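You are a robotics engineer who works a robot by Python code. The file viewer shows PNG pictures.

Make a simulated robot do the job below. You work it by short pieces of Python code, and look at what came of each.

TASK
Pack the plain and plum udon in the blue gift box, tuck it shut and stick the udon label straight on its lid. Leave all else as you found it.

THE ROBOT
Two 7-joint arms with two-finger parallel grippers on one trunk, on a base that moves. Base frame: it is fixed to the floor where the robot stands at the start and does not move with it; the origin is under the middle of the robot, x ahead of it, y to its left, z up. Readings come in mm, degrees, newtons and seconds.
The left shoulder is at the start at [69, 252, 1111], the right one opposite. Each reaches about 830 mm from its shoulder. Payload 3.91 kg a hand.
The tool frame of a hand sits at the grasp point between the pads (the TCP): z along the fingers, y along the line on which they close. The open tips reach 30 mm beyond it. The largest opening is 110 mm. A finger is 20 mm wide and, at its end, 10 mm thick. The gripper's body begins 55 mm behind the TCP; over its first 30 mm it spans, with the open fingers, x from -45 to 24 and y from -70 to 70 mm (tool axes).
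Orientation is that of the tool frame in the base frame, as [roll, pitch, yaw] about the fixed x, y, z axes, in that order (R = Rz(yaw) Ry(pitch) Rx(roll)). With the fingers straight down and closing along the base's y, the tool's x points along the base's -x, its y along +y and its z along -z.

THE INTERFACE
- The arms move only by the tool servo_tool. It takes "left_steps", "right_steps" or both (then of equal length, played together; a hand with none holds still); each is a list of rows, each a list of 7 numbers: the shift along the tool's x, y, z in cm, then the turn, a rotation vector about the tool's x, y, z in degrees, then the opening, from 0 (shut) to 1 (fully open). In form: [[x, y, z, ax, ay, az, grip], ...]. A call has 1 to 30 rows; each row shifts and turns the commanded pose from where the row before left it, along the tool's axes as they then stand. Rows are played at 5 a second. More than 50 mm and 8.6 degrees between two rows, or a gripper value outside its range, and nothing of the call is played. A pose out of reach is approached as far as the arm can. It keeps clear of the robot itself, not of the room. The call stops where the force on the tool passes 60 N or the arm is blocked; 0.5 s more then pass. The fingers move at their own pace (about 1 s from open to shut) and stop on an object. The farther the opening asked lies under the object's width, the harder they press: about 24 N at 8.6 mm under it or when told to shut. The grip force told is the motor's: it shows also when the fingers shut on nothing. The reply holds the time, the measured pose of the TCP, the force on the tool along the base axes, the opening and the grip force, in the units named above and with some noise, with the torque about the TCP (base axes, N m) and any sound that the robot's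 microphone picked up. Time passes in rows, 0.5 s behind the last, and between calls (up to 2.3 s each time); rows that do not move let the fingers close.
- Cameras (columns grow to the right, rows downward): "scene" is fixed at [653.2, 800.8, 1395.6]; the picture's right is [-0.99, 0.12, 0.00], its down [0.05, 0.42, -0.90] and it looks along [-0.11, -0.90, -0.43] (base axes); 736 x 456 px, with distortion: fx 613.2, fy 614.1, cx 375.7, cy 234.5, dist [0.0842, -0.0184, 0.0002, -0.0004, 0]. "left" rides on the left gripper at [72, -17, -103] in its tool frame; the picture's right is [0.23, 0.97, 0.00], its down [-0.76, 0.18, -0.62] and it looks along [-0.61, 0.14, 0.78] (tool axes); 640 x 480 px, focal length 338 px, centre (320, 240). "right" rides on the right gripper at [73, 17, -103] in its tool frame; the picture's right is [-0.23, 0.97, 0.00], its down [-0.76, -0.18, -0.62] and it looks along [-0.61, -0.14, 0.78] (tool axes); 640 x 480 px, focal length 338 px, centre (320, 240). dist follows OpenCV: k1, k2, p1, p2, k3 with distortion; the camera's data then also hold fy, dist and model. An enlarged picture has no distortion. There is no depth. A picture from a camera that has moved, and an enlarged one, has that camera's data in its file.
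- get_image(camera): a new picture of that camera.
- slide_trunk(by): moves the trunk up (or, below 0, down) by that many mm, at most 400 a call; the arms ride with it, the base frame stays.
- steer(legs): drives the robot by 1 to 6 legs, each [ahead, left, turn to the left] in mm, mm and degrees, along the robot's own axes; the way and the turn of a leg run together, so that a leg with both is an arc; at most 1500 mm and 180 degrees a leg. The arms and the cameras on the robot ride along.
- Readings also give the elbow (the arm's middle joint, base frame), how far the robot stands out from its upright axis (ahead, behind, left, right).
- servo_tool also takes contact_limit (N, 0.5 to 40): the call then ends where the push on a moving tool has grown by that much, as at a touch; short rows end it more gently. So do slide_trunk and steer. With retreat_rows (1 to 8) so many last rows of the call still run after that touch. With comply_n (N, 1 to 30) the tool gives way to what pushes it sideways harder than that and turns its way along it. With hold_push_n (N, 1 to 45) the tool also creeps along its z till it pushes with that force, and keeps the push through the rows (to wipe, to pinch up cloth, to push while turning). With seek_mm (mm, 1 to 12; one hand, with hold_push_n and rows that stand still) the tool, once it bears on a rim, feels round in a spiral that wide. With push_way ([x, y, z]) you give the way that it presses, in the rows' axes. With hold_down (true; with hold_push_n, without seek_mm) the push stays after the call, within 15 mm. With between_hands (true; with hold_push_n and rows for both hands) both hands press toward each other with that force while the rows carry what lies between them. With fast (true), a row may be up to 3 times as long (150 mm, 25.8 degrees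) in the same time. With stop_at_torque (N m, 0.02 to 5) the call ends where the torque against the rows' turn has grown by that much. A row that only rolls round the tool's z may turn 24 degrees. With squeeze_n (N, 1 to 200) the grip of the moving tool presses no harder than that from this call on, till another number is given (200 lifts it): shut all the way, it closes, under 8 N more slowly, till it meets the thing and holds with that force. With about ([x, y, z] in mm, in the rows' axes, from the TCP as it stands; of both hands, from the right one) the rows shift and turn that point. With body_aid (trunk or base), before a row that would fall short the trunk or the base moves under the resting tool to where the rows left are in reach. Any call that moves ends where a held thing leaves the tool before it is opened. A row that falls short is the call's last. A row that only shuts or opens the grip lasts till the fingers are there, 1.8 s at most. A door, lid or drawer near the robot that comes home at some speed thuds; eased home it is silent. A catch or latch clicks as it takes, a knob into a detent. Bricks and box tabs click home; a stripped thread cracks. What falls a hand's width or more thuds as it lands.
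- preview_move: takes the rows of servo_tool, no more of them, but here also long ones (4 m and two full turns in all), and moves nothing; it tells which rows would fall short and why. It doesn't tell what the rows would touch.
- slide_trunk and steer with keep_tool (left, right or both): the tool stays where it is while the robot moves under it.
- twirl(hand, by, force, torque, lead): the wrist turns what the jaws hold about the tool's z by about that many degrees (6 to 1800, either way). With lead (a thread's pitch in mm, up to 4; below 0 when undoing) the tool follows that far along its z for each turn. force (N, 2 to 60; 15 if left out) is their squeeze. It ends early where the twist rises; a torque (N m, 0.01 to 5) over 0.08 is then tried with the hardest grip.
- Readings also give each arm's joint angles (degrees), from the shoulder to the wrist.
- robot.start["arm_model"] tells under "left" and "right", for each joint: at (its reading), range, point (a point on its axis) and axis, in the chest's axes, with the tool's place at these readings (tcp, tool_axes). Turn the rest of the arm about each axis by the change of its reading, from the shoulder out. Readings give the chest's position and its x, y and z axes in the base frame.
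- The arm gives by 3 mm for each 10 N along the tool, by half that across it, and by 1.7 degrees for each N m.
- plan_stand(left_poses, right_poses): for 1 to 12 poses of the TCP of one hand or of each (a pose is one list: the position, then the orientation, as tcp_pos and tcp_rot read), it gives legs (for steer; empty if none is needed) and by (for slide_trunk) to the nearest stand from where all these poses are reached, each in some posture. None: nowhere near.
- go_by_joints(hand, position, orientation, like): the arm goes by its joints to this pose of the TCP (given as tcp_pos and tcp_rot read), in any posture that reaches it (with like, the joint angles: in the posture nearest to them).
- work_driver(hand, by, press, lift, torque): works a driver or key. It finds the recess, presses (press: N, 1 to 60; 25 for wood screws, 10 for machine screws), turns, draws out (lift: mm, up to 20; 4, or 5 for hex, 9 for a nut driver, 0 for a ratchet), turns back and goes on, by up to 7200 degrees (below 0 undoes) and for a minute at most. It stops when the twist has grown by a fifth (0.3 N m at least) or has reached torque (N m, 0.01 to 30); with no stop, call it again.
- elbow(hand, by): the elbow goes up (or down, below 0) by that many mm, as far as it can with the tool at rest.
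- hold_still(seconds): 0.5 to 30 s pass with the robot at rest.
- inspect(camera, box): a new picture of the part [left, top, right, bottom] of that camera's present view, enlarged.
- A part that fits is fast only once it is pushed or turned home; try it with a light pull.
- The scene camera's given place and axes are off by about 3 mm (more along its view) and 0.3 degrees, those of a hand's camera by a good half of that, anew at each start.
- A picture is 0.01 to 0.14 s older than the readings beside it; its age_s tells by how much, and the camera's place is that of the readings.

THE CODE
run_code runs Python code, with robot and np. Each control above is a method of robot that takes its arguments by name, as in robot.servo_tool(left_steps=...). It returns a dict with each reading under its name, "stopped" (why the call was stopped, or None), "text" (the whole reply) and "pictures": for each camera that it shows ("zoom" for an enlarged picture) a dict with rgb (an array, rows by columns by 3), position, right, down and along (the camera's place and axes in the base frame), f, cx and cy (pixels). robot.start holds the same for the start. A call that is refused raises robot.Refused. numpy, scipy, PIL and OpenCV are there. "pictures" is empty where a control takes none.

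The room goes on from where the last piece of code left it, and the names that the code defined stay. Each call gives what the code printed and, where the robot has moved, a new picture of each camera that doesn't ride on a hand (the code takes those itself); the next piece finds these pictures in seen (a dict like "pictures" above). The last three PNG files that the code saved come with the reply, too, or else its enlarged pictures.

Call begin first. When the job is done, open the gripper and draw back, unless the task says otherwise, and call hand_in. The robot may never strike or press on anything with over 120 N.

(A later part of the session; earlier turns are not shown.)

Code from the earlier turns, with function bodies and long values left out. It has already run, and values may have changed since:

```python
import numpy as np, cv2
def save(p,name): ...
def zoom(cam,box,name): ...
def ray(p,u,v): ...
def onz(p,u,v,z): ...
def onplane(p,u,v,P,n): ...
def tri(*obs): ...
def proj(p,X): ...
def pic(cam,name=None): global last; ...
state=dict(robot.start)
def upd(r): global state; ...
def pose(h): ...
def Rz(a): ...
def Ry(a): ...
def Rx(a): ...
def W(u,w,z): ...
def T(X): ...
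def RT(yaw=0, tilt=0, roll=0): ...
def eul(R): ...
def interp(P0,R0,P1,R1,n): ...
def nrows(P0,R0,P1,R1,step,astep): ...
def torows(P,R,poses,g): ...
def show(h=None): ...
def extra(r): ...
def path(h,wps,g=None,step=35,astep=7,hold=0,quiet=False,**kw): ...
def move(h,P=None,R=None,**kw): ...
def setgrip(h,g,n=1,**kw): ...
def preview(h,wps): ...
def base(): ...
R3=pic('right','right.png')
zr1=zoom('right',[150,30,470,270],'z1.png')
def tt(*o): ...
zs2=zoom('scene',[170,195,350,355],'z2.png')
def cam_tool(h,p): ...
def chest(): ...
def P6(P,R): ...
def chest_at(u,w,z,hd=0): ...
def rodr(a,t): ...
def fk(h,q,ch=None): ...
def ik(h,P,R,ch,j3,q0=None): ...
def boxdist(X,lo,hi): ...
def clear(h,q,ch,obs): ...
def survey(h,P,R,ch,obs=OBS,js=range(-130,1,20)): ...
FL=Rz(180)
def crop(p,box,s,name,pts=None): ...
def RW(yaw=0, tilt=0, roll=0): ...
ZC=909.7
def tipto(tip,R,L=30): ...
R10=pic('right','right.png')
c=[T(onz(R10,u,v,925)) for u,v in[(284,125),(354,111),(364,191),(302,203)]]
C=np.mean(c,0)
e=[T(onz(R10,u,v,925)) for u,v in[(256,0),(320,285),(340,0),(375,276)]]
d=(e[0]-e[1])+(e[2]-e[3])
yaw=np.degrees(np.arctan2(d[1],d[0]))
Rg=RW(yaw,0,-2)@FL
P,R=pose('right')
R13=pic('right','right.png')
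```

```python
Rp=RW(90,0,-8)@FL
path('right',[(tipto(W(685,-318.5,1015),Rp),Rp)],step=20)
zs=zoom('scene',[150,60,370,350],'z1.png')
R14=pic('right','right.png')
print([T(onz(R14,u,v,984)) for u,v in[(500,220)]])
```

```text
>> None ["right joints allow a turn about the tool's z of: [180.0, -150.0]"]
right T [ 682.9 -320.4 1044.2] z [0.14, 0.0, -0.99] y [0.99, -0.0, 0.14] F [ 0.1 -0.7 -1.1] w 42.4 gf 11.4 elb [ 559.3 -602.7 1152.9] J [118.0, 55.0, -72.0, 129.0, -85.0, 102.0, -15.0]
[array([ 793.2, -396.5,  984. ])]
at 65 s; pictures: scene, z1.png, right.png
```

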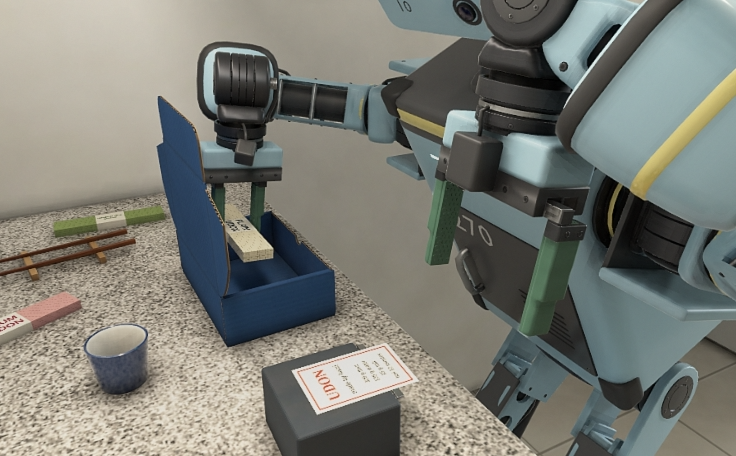

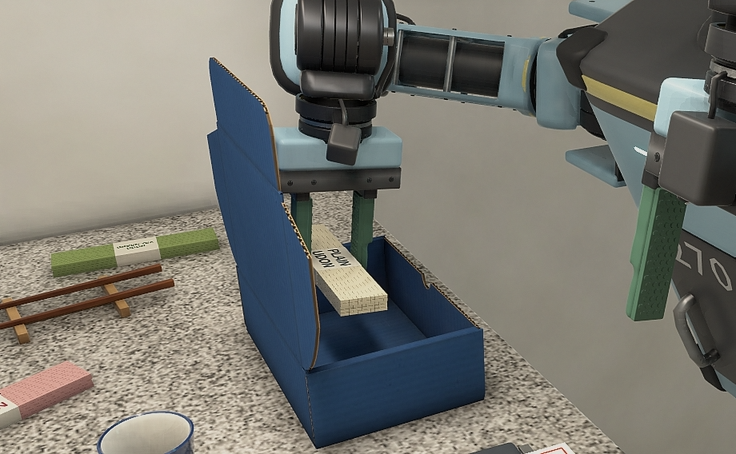

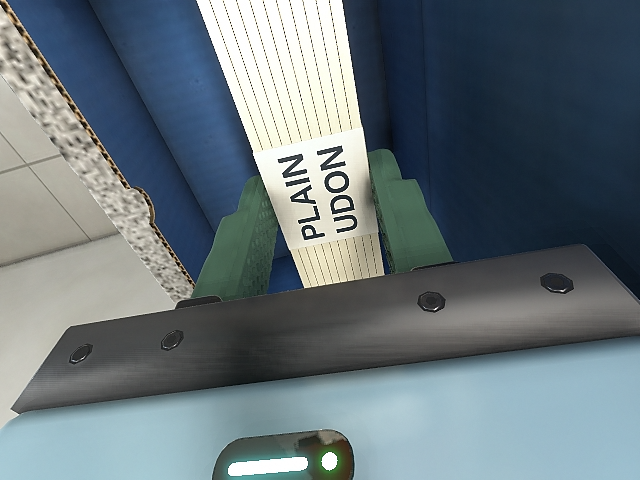

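```python
r=path('right',[(tipto(W(692,-318,970),Rp),Rp),(tipto(W(700,-318,930),Rp),Rp)],step=8,contact_limit=3)
if not r['stopped']:
    r=move('right',tipto(W(700,-318,912),Rp),Rp,step=2,contact_limit=3)
P,R=pose('right');print('tip',T(P+R[:,2]*30))
zs=zoom('scene',[150,60,370,350],'z1.png')
R15=pic('right','right.png')
```

```text
>> None ["right joints allow a turn about the tool's z of: [190.0, -150.0]"]
right T [ 696.4 -316.4  959.3] z [0.14, -0.0, -0.99] y [0.99, -0.0, 0.14] F [ 0.2  0.2 -0.8] w 42.4 gf 11.3 elb [ 557.5 -604.8 1114. ] J [106.0, 55.0, -78.0, 129.0, -100.0, 94.0, -17.0]
  >> stopped in row 8 (right hand): the force on the tool changed by as much as was asked; the commanded pose now lies on the row's line, as far along as the tool got ["right joints allow a turn about the tool's z of: [190.0, -150.0]", "stopped in row 8 (right hand): the force on the tool changed by as much as was asked; the commanded pose now lies on the row's line, as far along as the tool got"]
right T [ 697.1 -318.   947.4] z [0.14, -0.0, -0.99] y [0.99, -0.0, 0.14] F [ 0.4  0.5 -0.2] w 42.3 gf 11.2 elb [ 552.9 -599.8 1112. ] J [105.0, 55.0, -79.0, 129.0, -102.0, 93.0, -17.0]
tip [ 701.4 -318.   917.7]
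at 70 s; pictures: scene, z1.png, right.png
```

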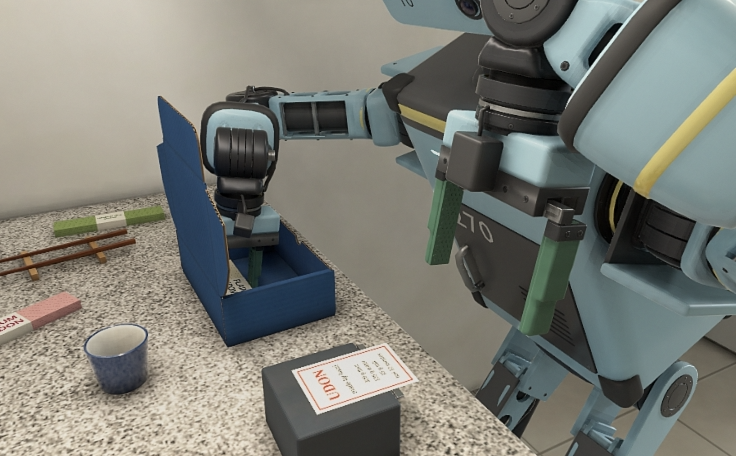

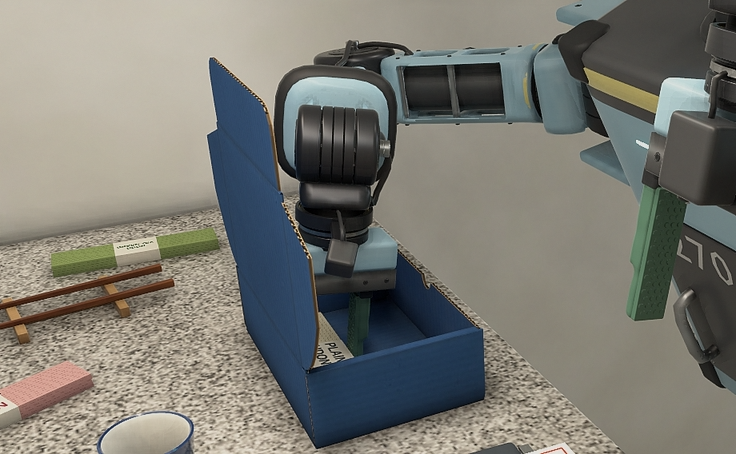

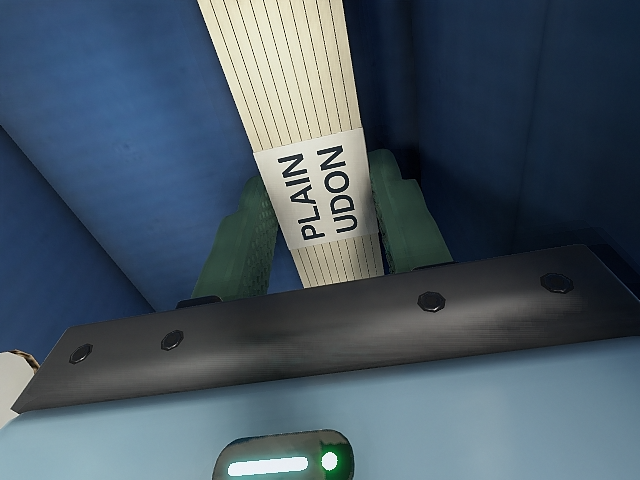

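```python
setgrip('right',0.47,n=2)
P,R=pose('right')
path('right',[(P-R[:,2]*50,R),(W(665,-318,1070),R),(W(650,-300,1130),RW(90,20,0)@FL)],step=20)
setgrip('right',1)
R16=pic('right','right.png')
```

```text
>> None ["right joints allow a turn about the tool's z of: [190.0, -150.0]"]
right T [ 697.4 -317.9  947.7] z [0.14, 0.0, -0.99] y [0.99, 0.0, 0.14] F [-0.6  0.4  2.9] w 51.1 gf 0.1 elb [ 552.9 -599.8 1112. ] J [105.0, 55.0, -79.0, 129.0, -102.0, 93.0, -17.0]
  >> None ["right joints allow a turn about the tool's z of: [190.0, -160.0]"]
right T [ 649.1 -298.  1130.3] z [-0.0, 0.34, -0.94] y [1.0, 0.0, 0.0] F [-0.  -0.1  0.9] w 51.2 gf 0.0 elb [ 540.2 -613.5 1167.7] J [118.0, 58.0, -59.0, 125.0, -63.0, 96.0, -16.0]
  >> None ["right joints allow a turn about the tool's z of: [190.0, -160.0]"]
right T [ 649.1 -298.  1130.1] z [-0.0, 0.34, -0.94] y [1.0, 0.0, 0.0] F [-0.1 -0.4 -0.3] w 109.9 gf 0.1 elb [ 540.2 -613.5 1167.7] J [118.0, 58.0, -59.0, 125.0, -63.0, 96.0, -16.0]
at 75 s; pictures: scene, right.png
```

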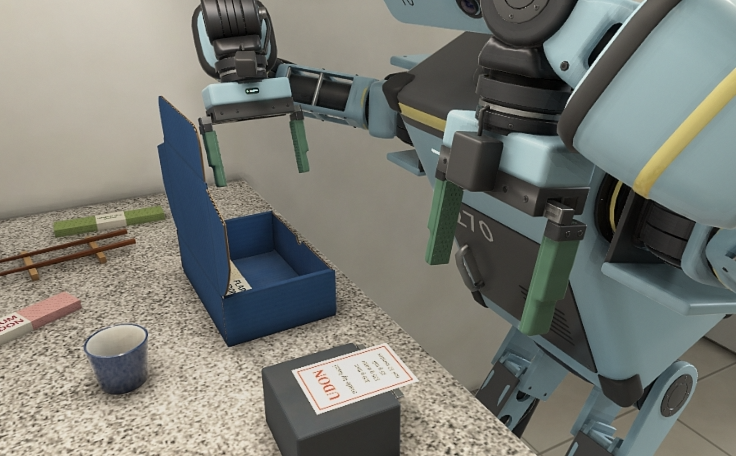

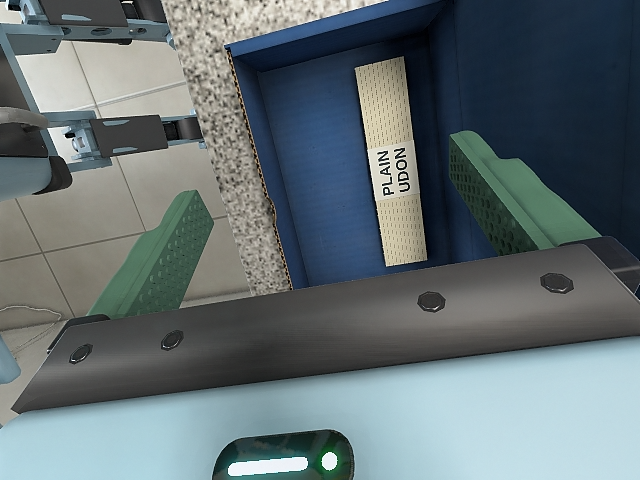

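```python
print('plain in box',[T(onz(R16,u,v,928)) for u,v in[(355,67),(403,56),(427,261),(386,266)]])
print('box',[T(onz(R16,u,v,984)) for u,v in[(224,45),(288,289),(272,212)]])
print('knee',[T(onz(R16,203,130,z)) for z in (350,450)])
n=W(1,0,0)
for u0 in (748,752):
    print(u0,[T(onplane(zr1,u,v,W(u0,0,0),n))[1:] for u,v in[(215,260),(190,272),(150,317),(133,350),(129,395),(211,403),(211,413),(548,348),(547,338),(608,307),(600,218),(550,197),(513,192),(556,425),(535,441)]])
path('right',[(W(660,-480,1170),RW(90,30,0)@FL),(W(735,-570,1170),RW(90,45,0)@FL)],step=30)
R17=pic('right','right.png')
```

```text
plain in box [array([ 680.2, -222.5,  928. ]), array([ 721. , -223.1,  928. ]), array([ 720. , -412.7,  928. ]), array([ 678.8, -411. ,  928. ])]
box [array([ 588.8, -195.6,  984. ]), array([ 588., -393.,  984.]), array([ 591.8, -321.6,  984. ])]
knee [array([ 293.5, -202.9,  350. ]), array([ 334.8, -210. ,  450. ])]
748 [array([-432.1,  987.7]), array([-452.9,  995.2]), array([-483.1, 1036.2]), array([-493.7, 1067. ]), array([-491.9, 1109.6]), array([-429.4, 1130.9]), array([-429.1, 1139.4]), array([-205.9, 1138.9]), array([-204.6, 1130.9]), array([-162.6, 1115.5]), array([-144.7, 1033.9]), array([-171.3, 1000.9]), array([-195.2,  986.3]), array([-215. , 1195.7]), array([-228.9, 1203.9])]
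752 [array([-433.9,  982.8]), array([-454.9,  990.5]), array([-485.5, 1031.9]), array([-496.2, 1063.1]), array([-494.3, 1106.2]), array([-431.1, 1127.7]), array([-430.8, 1136.3]), array([-205. , 1135.8]), array([-203.7, 1127.7]), array([-161.2, 1112.1]), array([-143.1, 1029.6]), array([-170. ,  996.2]), array([-194.2,  981.5]), array([-214.2, 1193.2]), array([-228.3, 1201.5])]
  >> None ["right joints allow a turn about the tool's z of: [250.0, -100.0]"]
right T [ 734.4 -571.4 1168.9] z [-0.0, 0.71, -0.71] y [1.0, 0.0, -0.0] F [-0.7  0.2  0.3] w 109.9 gf 0.0 elb [ 470.1 -655.3 1152.9] J [110.0, 72.0, -52.0, 71.0, -53.0, 114.0, -70.0]
at 78 s; pictures: scene, right.png
```

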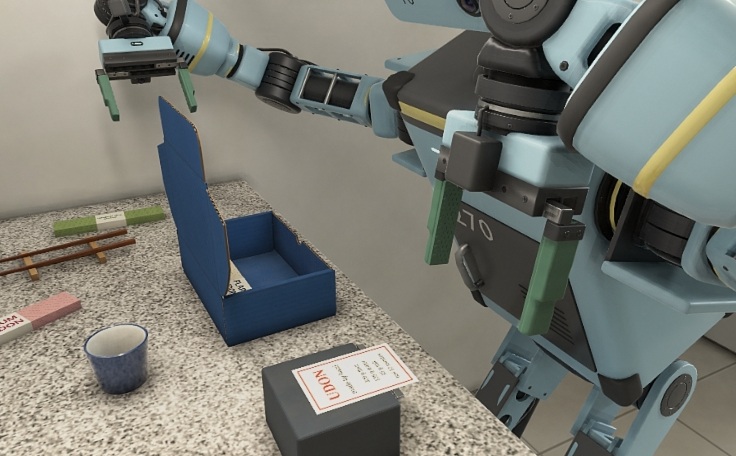

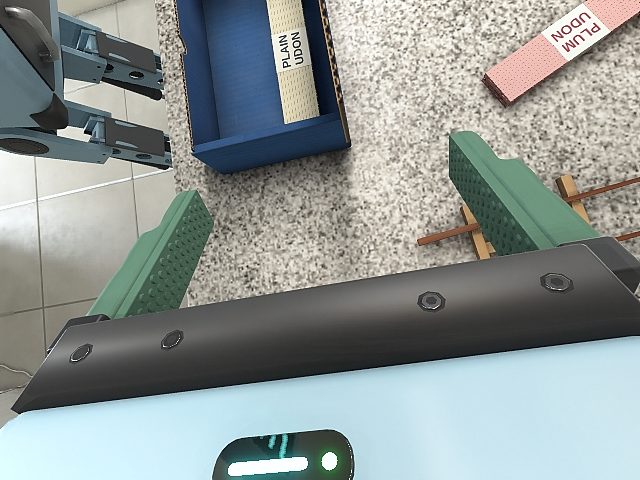

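```python
zr=zoom('right',[260,0,420,160],'z1.png')
print('plum',[T(onz(R17,u,v,925)) for u,v in[(485,72),(512,98),(542,32),(567,61),(612,31),(583,2)]])
print('chop',[T(onz(R17,u,v,930)) for u,v in[(419,241),(465,203),(563,175),(640,178)]])
print('wing',T(onplane(R17,341,100,W(0,-492,0),W(0,1,0))),T(onplane(R17,349,143,W(0,-470,0),W(0,1,0))),T(onplane(R17,322,0,W(0,-445,0),W(0,1,0))))
HR=np.array([749,-430.])
def wingpose(H,side,phi,r=30,z=1085,tilt=50):
    # side=+1 right wing (tool points +w at phi=0), -1 left wing
    yaw=side*(90-phi);R=RW(yaw,tilt,0)@FL
    d=np.array([np.cos(np.radians(yaw)),np.sin(np.radians(yaw))])
    t=H-d*r
    return tipto(W(t[0],t[1],z),R),R
preview('right',[wingpose(HR,1,0,r=80,z=1125)]+[wingpose(HR,1,a) for a in range(0,141,10)])
```

```text
plum [array([ 904.5, -398.7,  925. ]), array([ 924.3, -433.9,  925. ]), array([ 968.2, -369.8,  925. ]), array([ 983.9, -407.7,  925. ]), array([1031.3, -387.1,  925. ]), array([1013.2, -348.2,  925. ])]
chop [array([ 802.2, -566.2,  930. ]), array([ 854.6, -535.6,  930. ]), array([ 950.4, -525.8,  930. ]), array([1015. , -542.5,  930. ])]
wing [ 750.7 -492.  1107.6] [ 749.5 -470.   989.3] [ 750.3 -445.  1127.3]
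right hand would fall short: row 11, 12, 13, 14, 15, 16 (row 11: joint 4 at its end (1 is at the shoulder); short by 9.0 mm and 9.0 degrees; another posture of the arm reaches the last pose; with body_aid the robot looks for a place from which the rows are in reach)
at 78 s; pictures: scene, z1.png
```

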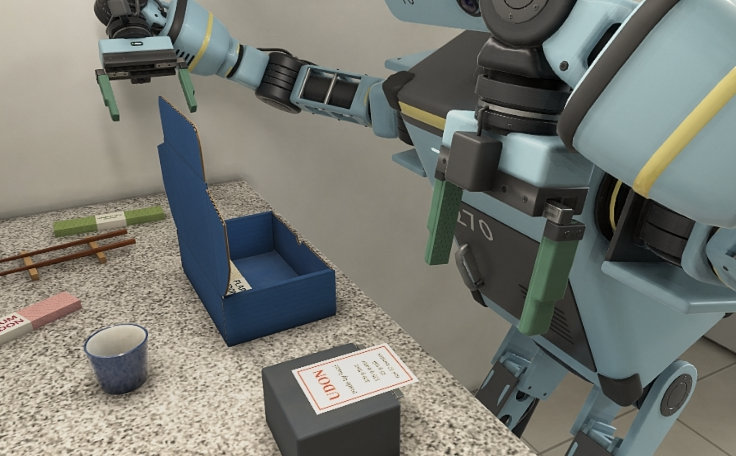

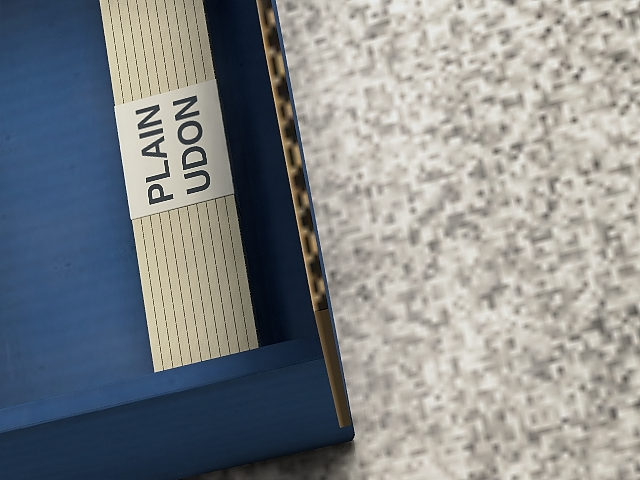

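```python
r=upd(robot.steer(legs=[[-90,-35,0]]));extra(r);base();show()
HR=np.array([750,-430.])
move('right',*wingpose(HR,1,0,r=90,z=1135),g=0.2)
preview('right',[wingpose(HR,1,a) for a in range(0,141,10)])
R18=pic('right','right.png')
```

```text
base T [ 182.  -133.8] hd 0.3999999999999986 trunk [-410.0, 104.0] out [524.0, 287.0, 597.0, 683.0] chest [ 228.2 -132.5 1156.6]
left T [ 535.1  137.8 1181.1] z [0.18, 0.0, -0.98] y [-0.0, 1.0, 0.0] F [ 0.4 -0.1 -0.4] w 109.7 gf 0.0 elb [ 428.   392.1 1210.9] J [131.0, 59.0, -60.0, 127.0, -66.0, 115.0, -106.0]
right T [ 642.4 -607.  1168.1] z [-0.0, 0.71, -0.71] y [1.0, 0.0, -0.0] F [ 0.2 -0.2 -0.7] w 109.9 gf 0.0 elb [ 378.2 -692.2 1152.3] J [110.0, 72.0, -52.0, 71.0, -53.0, 114.0, -70.0]
  >> None ["right joints allow a turn about the tool's z of: [250.0, -100.0]"]
right T [ 750.5 -542.1 1154.8] z [-0.0, 0.76, -0.65] y [1.0, -0.0, -0.01] F [-0.2 -1.  -1. ] w 79.6 gf 0.1 elb [ 473.4 -630.4 1158.1] J [113.0, 52.0, -53.0, 52.0, -60.0, 111.0, -73.0]
every row is in reach
at 81 s; pictures: scene, right.png
```

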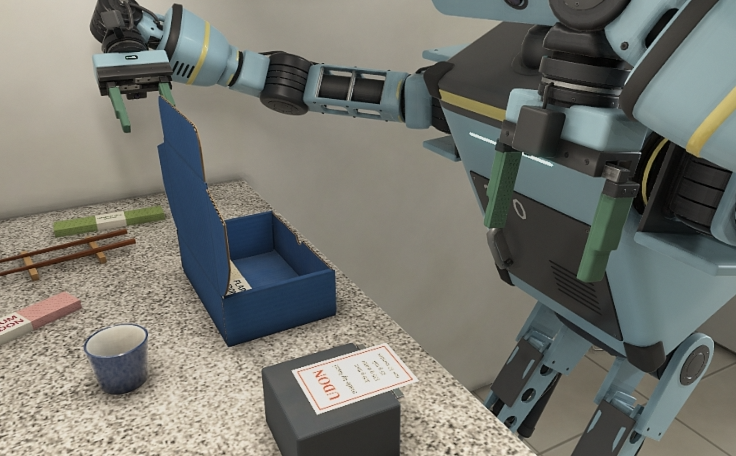

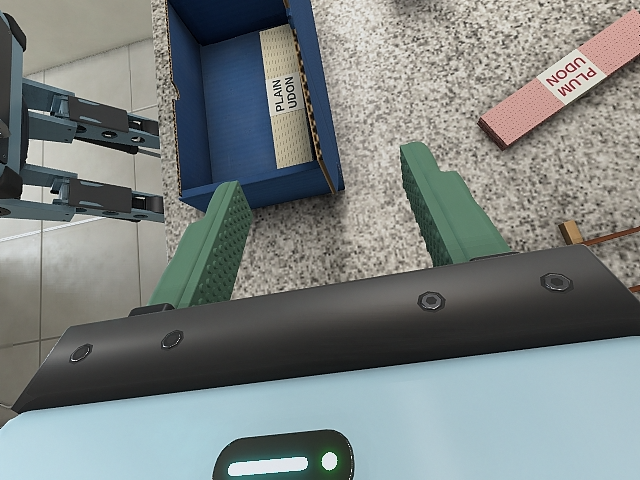

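```python
setgrip('right',0.2,n=2)
zr2_=zoom('right',[260,60,420,220],'z1.png')
move('right',*wingpose(HR,1,0,r=30,z=1085),step=10,contact_limit=3)
R19=pic('right','right.png')
```

```text
>> None ["right joints allow a turn about the tool's z of: [250.0, -100.0]"]
right T [ 750.  -542.  1155.3] z [-0.0, 0.76, -0.65] y [1.0, -0.0, -0.0] F [-0.6 -0.5 -0.9] w 21.8 gf 0.1 elb [ 474.  -628.7 1152.9] J [113.0, 52.0, -53.0, 52.0, -60.0, 110.0, -73.0]
  >> None ["right joints allow a turn about the tool's z of: [250.0, -110.0]"]
right T [ 750.2 -482.7 1103.6] z [-0.0, 0.77, -0.64] y [1.0, 0.0, -0.0] F [-0.3 -0.5 -0.8] w 21.8 gf 0.1 elb [ 462.8 -640.3 1120. ] J [103.0, 55.0, -52.0, 68.0, -58.0, 98.0, -68.0]
at 87 s; pictures: scene, z1.png, right.png
```

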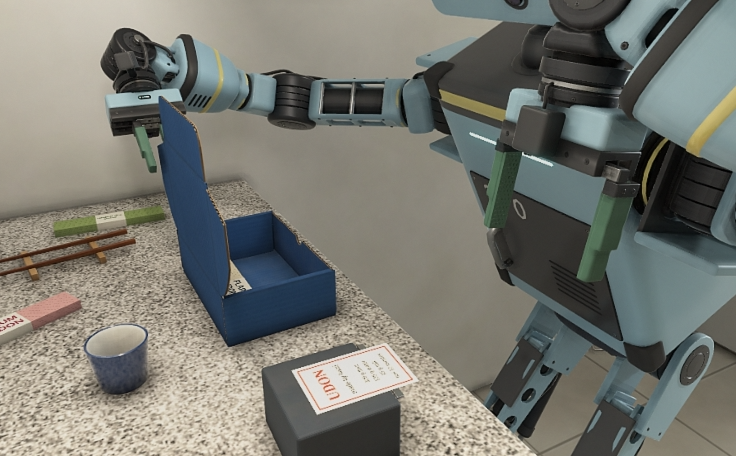

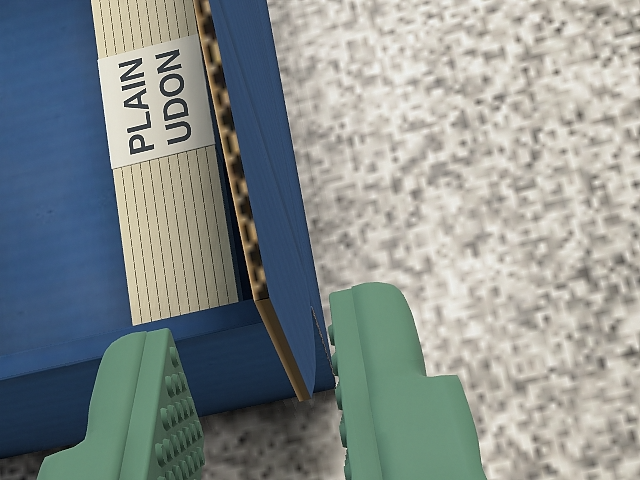

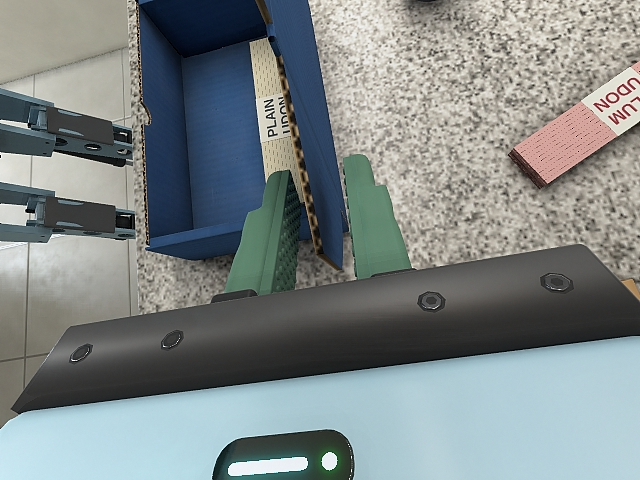

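```python
print(tt((zr,322,310),(zr2_,261,299)))
setgrip('right',0.05,n=2)
r=path('right',[wingpose(HR,1,a) for a in range(5,71,5)],hold=2)
R20=pic('right','right.png')
zs=zoom('scene',[110,60,350,350],'z1.png')
print(state['right_ft_torque'])
```

```text
(array([ 750. , -501.6, 1123.3]), array([0.9, 0.9]))
  >> None ["right joints allow a turn about the tool's z of: [250.0, -110.0]"]
right T [ 750.6 -482.8 1103.7] z [0.0, 0.77, -0.64] y [1.0, 0.0, 0.0] F [0.3 0.1 0.1] w 7.4 gf 0.0 elb [ 462.6 -639.2 1118.8] J [103.0, 54.0, -52.0, 68.0, -58.0, 98.0, -68.0]
  >> None ["right joints allow a turn about the tool's z of: [140.0, -200.0]"]
right T [ 701.3 -449.2 1104.3] z [0.72, 0.26, -0.64] y [0.34, -0.94, 0.0] F [-0.7 -0.8  0.7] w 6.4 gf 2.6 elb [ 350.  -701.7 1132.9] J [99.0, 77.0, -56.0, 126.0, -108.0, 62.0, 32.0]
[0.03, 0.04, 0.1]
at 91 s; pictures: scene, right.png, z1.png
```

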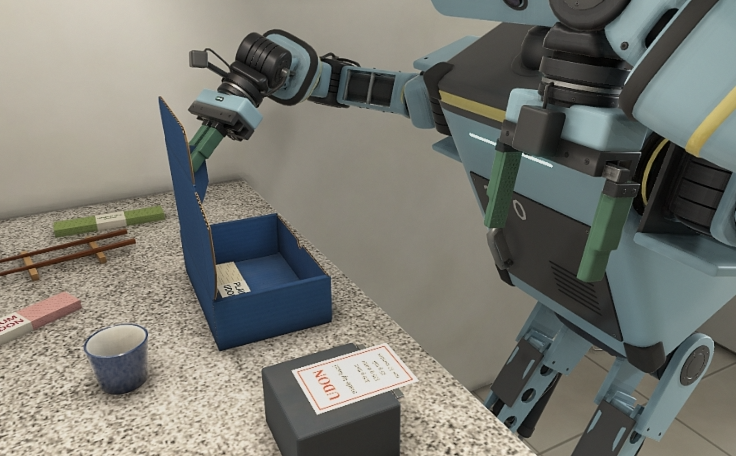

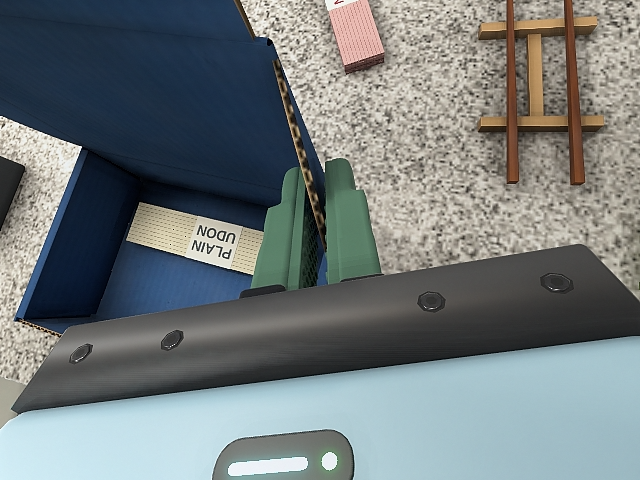

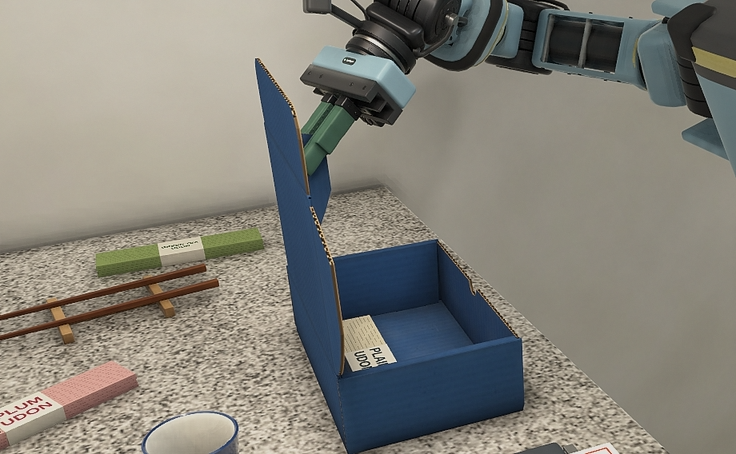

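```python
print([T(onz(R20,u,v,984)) for u,v in[(15,319),(80,148),(55,331)]],[T(onz(zs,u,v,984)) for u,v in[(521,338),(339,375),(437,240)]])
path('left',[(W(560,60,1150),RT(45,10)@Rz(0)),(W(590,-80,1120),RW(-90,15)@FL),(W(595,-170,1080),RW(-90,45)@FL)],g=0.3)
L4=pic('left','left.png')
```

```text
[array([ 604.4, -182. ,  984. ]), array([ 760.7, -189.8,  984. ]), array([ 603.6, -224.2,  984. ])] [array([ 599.4, -179.6,  984. ]), array([ 755.7, -195.9,  984. ]), array([ 585.4, -420.2,  984. ])]
  >> None ["left joints allow a turn about the tool's z of: [160.0, -260.0]"]
left T [ 594.8 -170.9 1078.8] z [-0.0, -0.71, -0.71] y [-1.0, -0.0, 0.0] F [ 0.5 -0.3  0.2] w 32.6 gf 0.1 elb [ 544.3  269.3 1173.4] J [120.0, 31.0, -83.0, 116.0, -79.0, 52.0, -5.0]
at 95 s; pictures: scene, left.png
```

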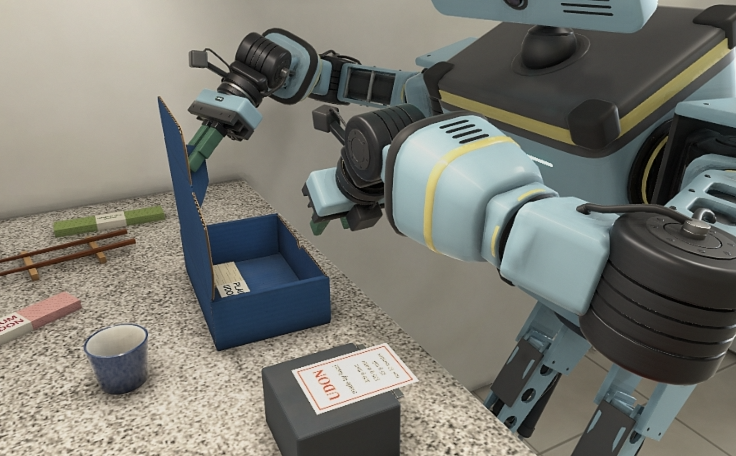

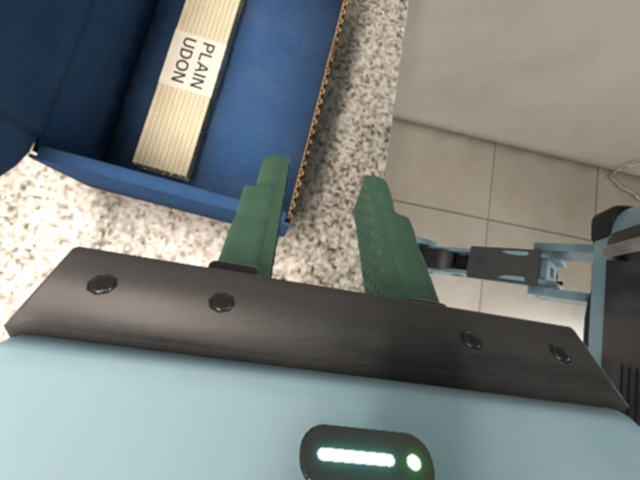

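```python
a,b=T(onz(L4,289,221,984)),T(onz(L4,346,0,984));print(a,b,T(onz(L4,29,154,984)))
d=(b-a)/np.linalg.norm(b-a);yawb=np.degrees(np.arctan2(d[1],d[0]));print(yawb)
g=a+d*62;Rl=RW(yawb,45)@FL
path('left',[(tipto(W(g[0],g[1],965),Rl)-Rl[:,2]*45,Rl)],step=20)
move('left',tipto(W(g[0],g[1],965),Rl),Rl,step=6,contact_limit=3)
L5=pic('left','z1.png')
setgrip('left',0,n=3,squeeze_n=12)
L6=pic('left','left.png')
```

```text
[ 602.9 -185.9  984. ] [ 590.2 -352.8  984. ] [ 760.9 -196.5  984. ]
-94.36850474081373
  >> None ["left joints allow a turn about the tool's z of: [160.0, -290.0]"]
left T [ 603.  -192.9 1018.1] z [-0.06, -0.7, -0.71] y [-1.0, 0.08, -0.0] F [-0.1  0.1  0.5] w 32.6 gf 0.0 elb [ 556.6  242.8 1136.5] J [114.0, 26.0, -86.0, 111.0, -81.0, 49.0, -13.0]
  >> stopped in row 8 (right hand): the held thing left the tool; the commanded pose is now the measured one ["left joints allow a turn about the tool's z of: [160.0, -180.0]", 'stopped in row 8 (right hand): the held thing left the tool; the commanded pose is now the measured one']
left T [ 599.8 -226.8  988.3] z [-0.05, -0.7, -0.71] y [-1.0, 0.07, -0.0] F [-0.2 -0.  -0.8] w 32.6 gf 0.1 elb [ 564.   209.7 1124.5] J [112.0, 21.0, -90.0, 109.0, -87.0, 46.0, -9.0]
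  >> None ["left joints allow a turn about the tool's z of: [160.0, -180.0]"]
left T [ 599.8 -227.   988.4] z [-0.05, -0.7, -0.71] y [-1.0, 0.08, -0.0] F [ 0.2 -0.2 -0.3] w 2.8 gf 11.8 elb [ 564.   209.7 1124.5] J [112.0, 21.0, -90.0, 108.0, -87.0, 46.0, -10.0]
at 101 s; pictures: scene, z1.png, left.png
```

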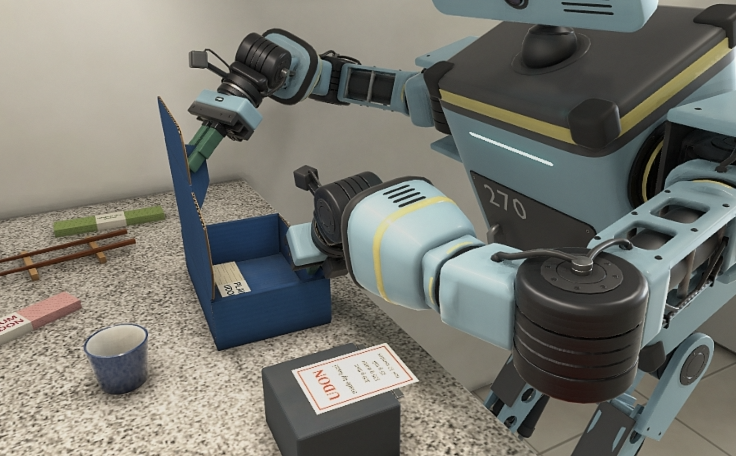

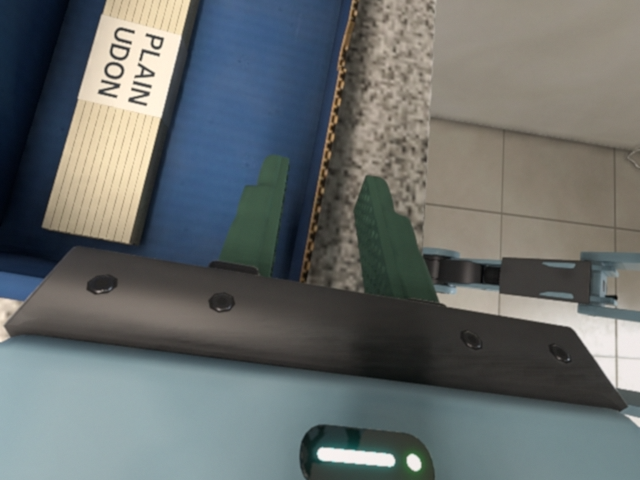

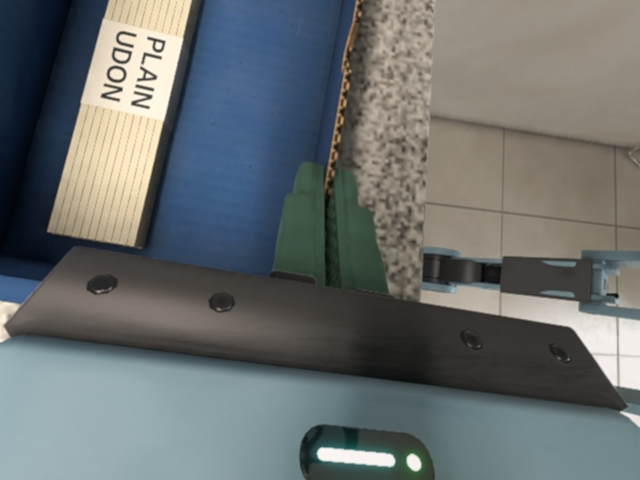

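```python
show('right')
R21=pic('right','right.png')
print(T(onz(R21,275,58,1131)),T(onz(R21,322,250,1110)))
```

```text
right T [ 702.4 -449.8 1103.2] z [0.72, 0.26, -0.64] y [0.34, -0.94, 0.0] F [-0.1  0.6  0.3] w 5.7 gf 1.3 elb [ 347.9 -701.4 1137.4] J [102.0, 78.0, -59.0, 126.0, -107.0, 61.0, 32.0]
[ 749.9 -429.  1131. ] [ 691.1 -454.  1110. ]
at 101 s; pictures: right.png
```

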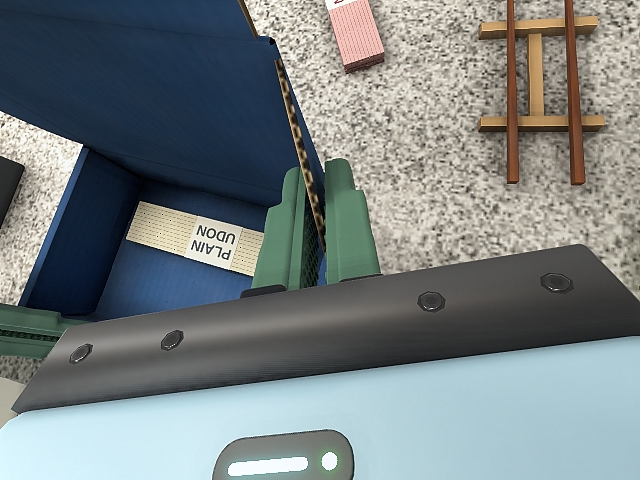

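```python
r=path('right',[wingpose(HR,1,a) for a in range(75,141,5)],hold=3)
print(state['right_ft_torque']);show('left')
R22=pic('right','right.png')
zs=zoom('scene',[110,60,350,350],'z1.png')
```

```text
>> None ["right joints allow a turn about the tool's z of: [50.0, -290.0]"]
right T [ 715.  -390.6 1103.9] z [0.5, -0.59, -0.64] y [-0.76, -0.64, -0.0] F [ 0.2 -0.1 -0.5] w 6.1 gf 2.0 elb [ 514.8 -568.5 1226.2] J [133.0, 39.0, -96.0, 115.0, -120.0, 115.0, 116.0]
[-0.04, 0.0, 0.08]
left T [ 599.8 -227.   988.4] z [-0.05, -0.71, -0.71] y [-1.0, 0.07, -0.01] F [0.8 1.  0.4] w 2.8 gf 12.6 elb [ 565.9  214.5 1125. ] J [112.0, 21.0, -90.0, 109.0, -87.0, 45.0, -10.0]
at 105 s; pictures: scene, right.png, z1.png
```

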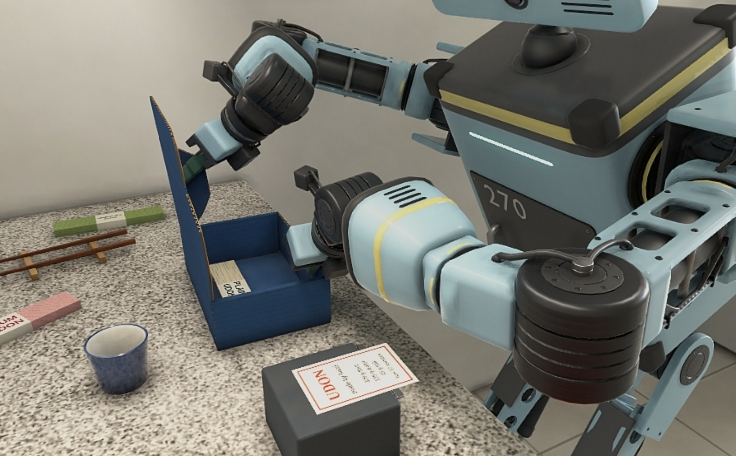

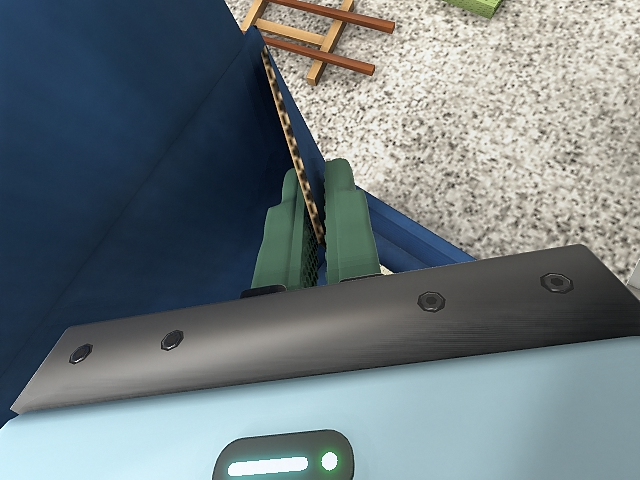

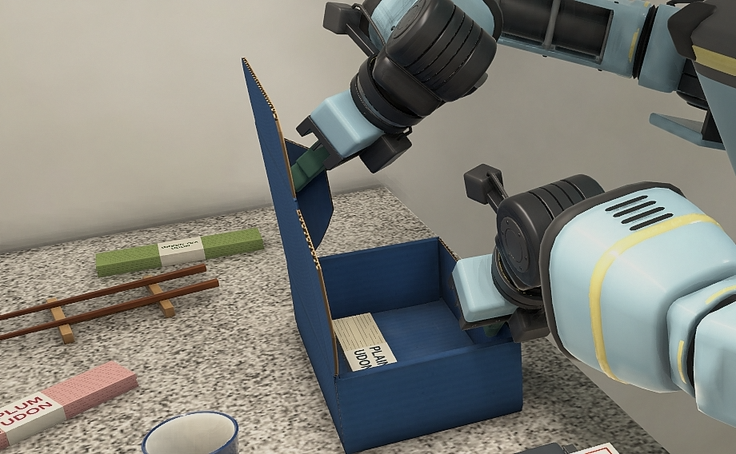

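```python
r=upd(robot.hold_still(seconds=1.5))
r=path('right',[wingpose(HR,1,a) for a in range(135,114,-5)],hold=2)
print(state['right_ft_torque'])
r=path('right',[wingpose(HR,1,a) for a in (112,109,106,103,100)],g=0.3,hold=3)
R23=pic('right','z1.png')
P,R=pose('right')
move('right',P-R[:,2]*70+W(0,0,15),R,step=15)
R24=pic('right','right.png')
```

```text
>> None ["right joints allow a turn about the tool's z of: [80.0, -280.0]"]
right T [ 702.1 -405.2 1104.4] z [0.69, -0.32, -0.64] y [-0.42, -0.91, 0.0] F [-0.6 -0.3  0.1] w 5.2 gf 0.6 elb [ 453.9 -629.1 1237.9] J [142.0, 53.0, -104.0, 128.0, -122.0, 94.0, 98.0]
[-0.01, 0.02, -0.02]
  >> None ["right joints allow a turn about the tool's z of: [90.0, -260.0]"]
right T [ 695.9 -421.5 1105.3] z [0.75, -0.14, -0.65] y [-0.18, -0.98, -0.0] F [-0.  -0.6  0.1] w 33.1 gf 0.1 elb [ 410.8 -667.1 1215.1] J [142.0, 64.0, -103.0, 132.0, -124.0, 81.0, 82.0]
  >> None ["right joints allow a turn about the tool's z of: [90.0, -250.0]"]
right T [ 644.4 -413.2 1164.6] z [0.75, -0.14, -0.65] y [-0.18, -0.98, -0.0] F [0.6 0.5 1.3] w 33.1 gf 0.1 elb [ 390.4 -671.1 1241.6] J [150.0, 65.0, -96.0, 138.0, -112.0, 89.0, 82.0]
at 111 s; pictures: scene, z1.png, right.png
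```

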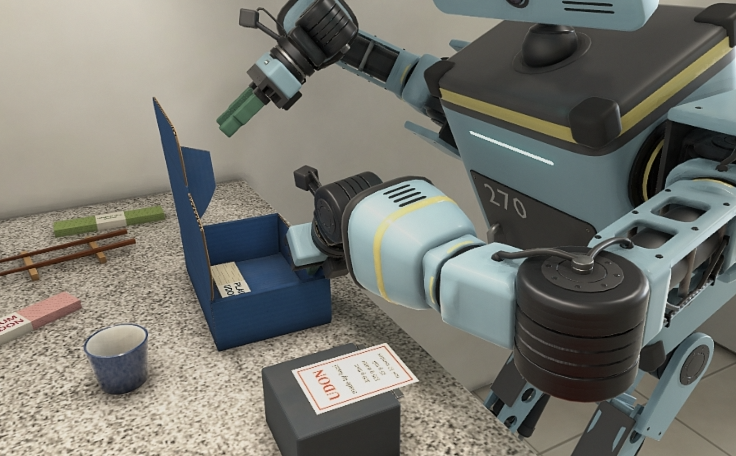

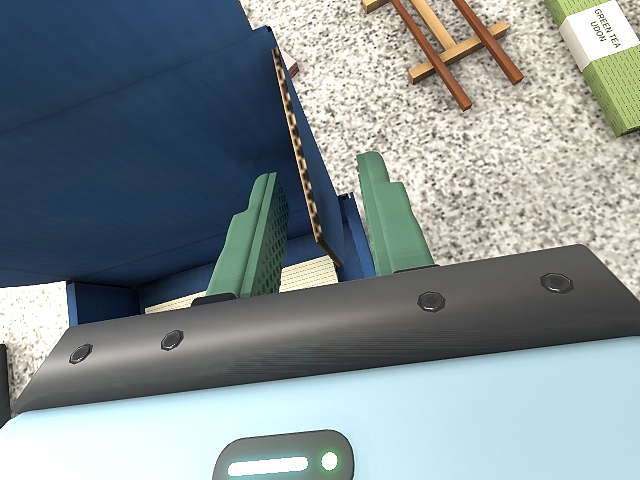

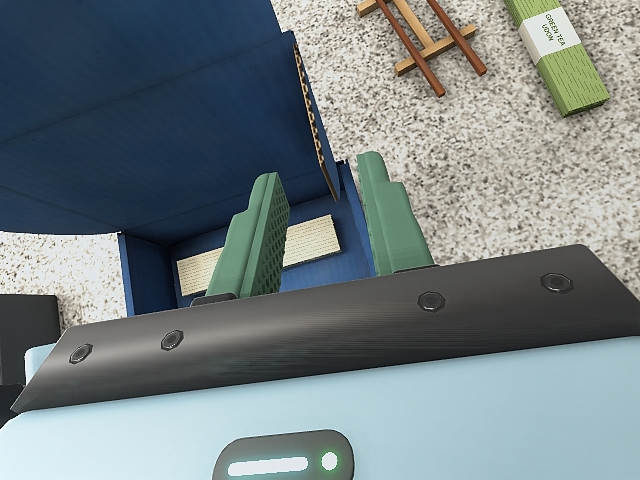

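```python
print(tt((R23,276,47),(R24,295,43)),tt((R23,318,241),(R24,322,166)))
P,R=pose('left');tip=T(P+R[:,2]*30);print(tip)
Rl=RW(-90,45)@FL
move('left',tipto(W(591,-256,tip[2]),Rl),Rl,step=3,astep=1,hold=2)
L7=pic('left','z1.png')
setgrip('left',0.25,n=2)
P,R=pose('left')
path('left',[(P-R[:,2]*60+W(0,0,20),R),(W(600,-100,1130),R)],step=20)
L8=pic('left','left.png')
```

```text
(array([ 764.3, -430.4, 1119.8]), array([0.5, 0.5])) (array([ 689.6, -420.4, 1112.9]), array([0.3, 0.3]))
[ 598.4 -247.8  966.9]
  >> None ["left joints allow a turn about the tool's z of: [170.0, -170.0]"]
left T [ 590.9 -235.   987.7] z [0.0, -0.71, -0.71] y [-1.0, -0.0, -0.0] F [ 0.9 -1.1 -0.7] w 2.7 gf 12.1 elb [ 566.1  206.9 1134. ] J [113.0, 20.0, -91.0, 111.0, -95.0, 44.0, 2.0]
  >> None ["left joints allow a turn about the tool's z of: [170.0, -170.0]"]
left T [ 590.9 -234.9  987.7] z [0.0, -0.71, -0.71] y [-1.0, -0.0, -0.0] F [ 0.5 -0.7  0. ] w 27.9 gf 0.1 elb [ 566.1  206.9 1134. ] J [113.0, 20.0, -91.0, 111.0, -95.0, 44.0, 2.0]
  >> None ["left joints allow a turn about the tool's z of: [160.0, -230.0]"]
left T [ 600.4 -101.1 1129.2] z [0.0, -0.71, -0.71] y [-1.0, -0.0, -0.0] F [ 0.2  0.3 -0.2] w 27.9 gf 0.1 elb [ 511.3  316.7 1178.3] J [123.0, 41.0, -75.0, 117.0, -67.0, 61.0, -13.0]
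at 116 s; pictures: scene, z1.png, left.png
```

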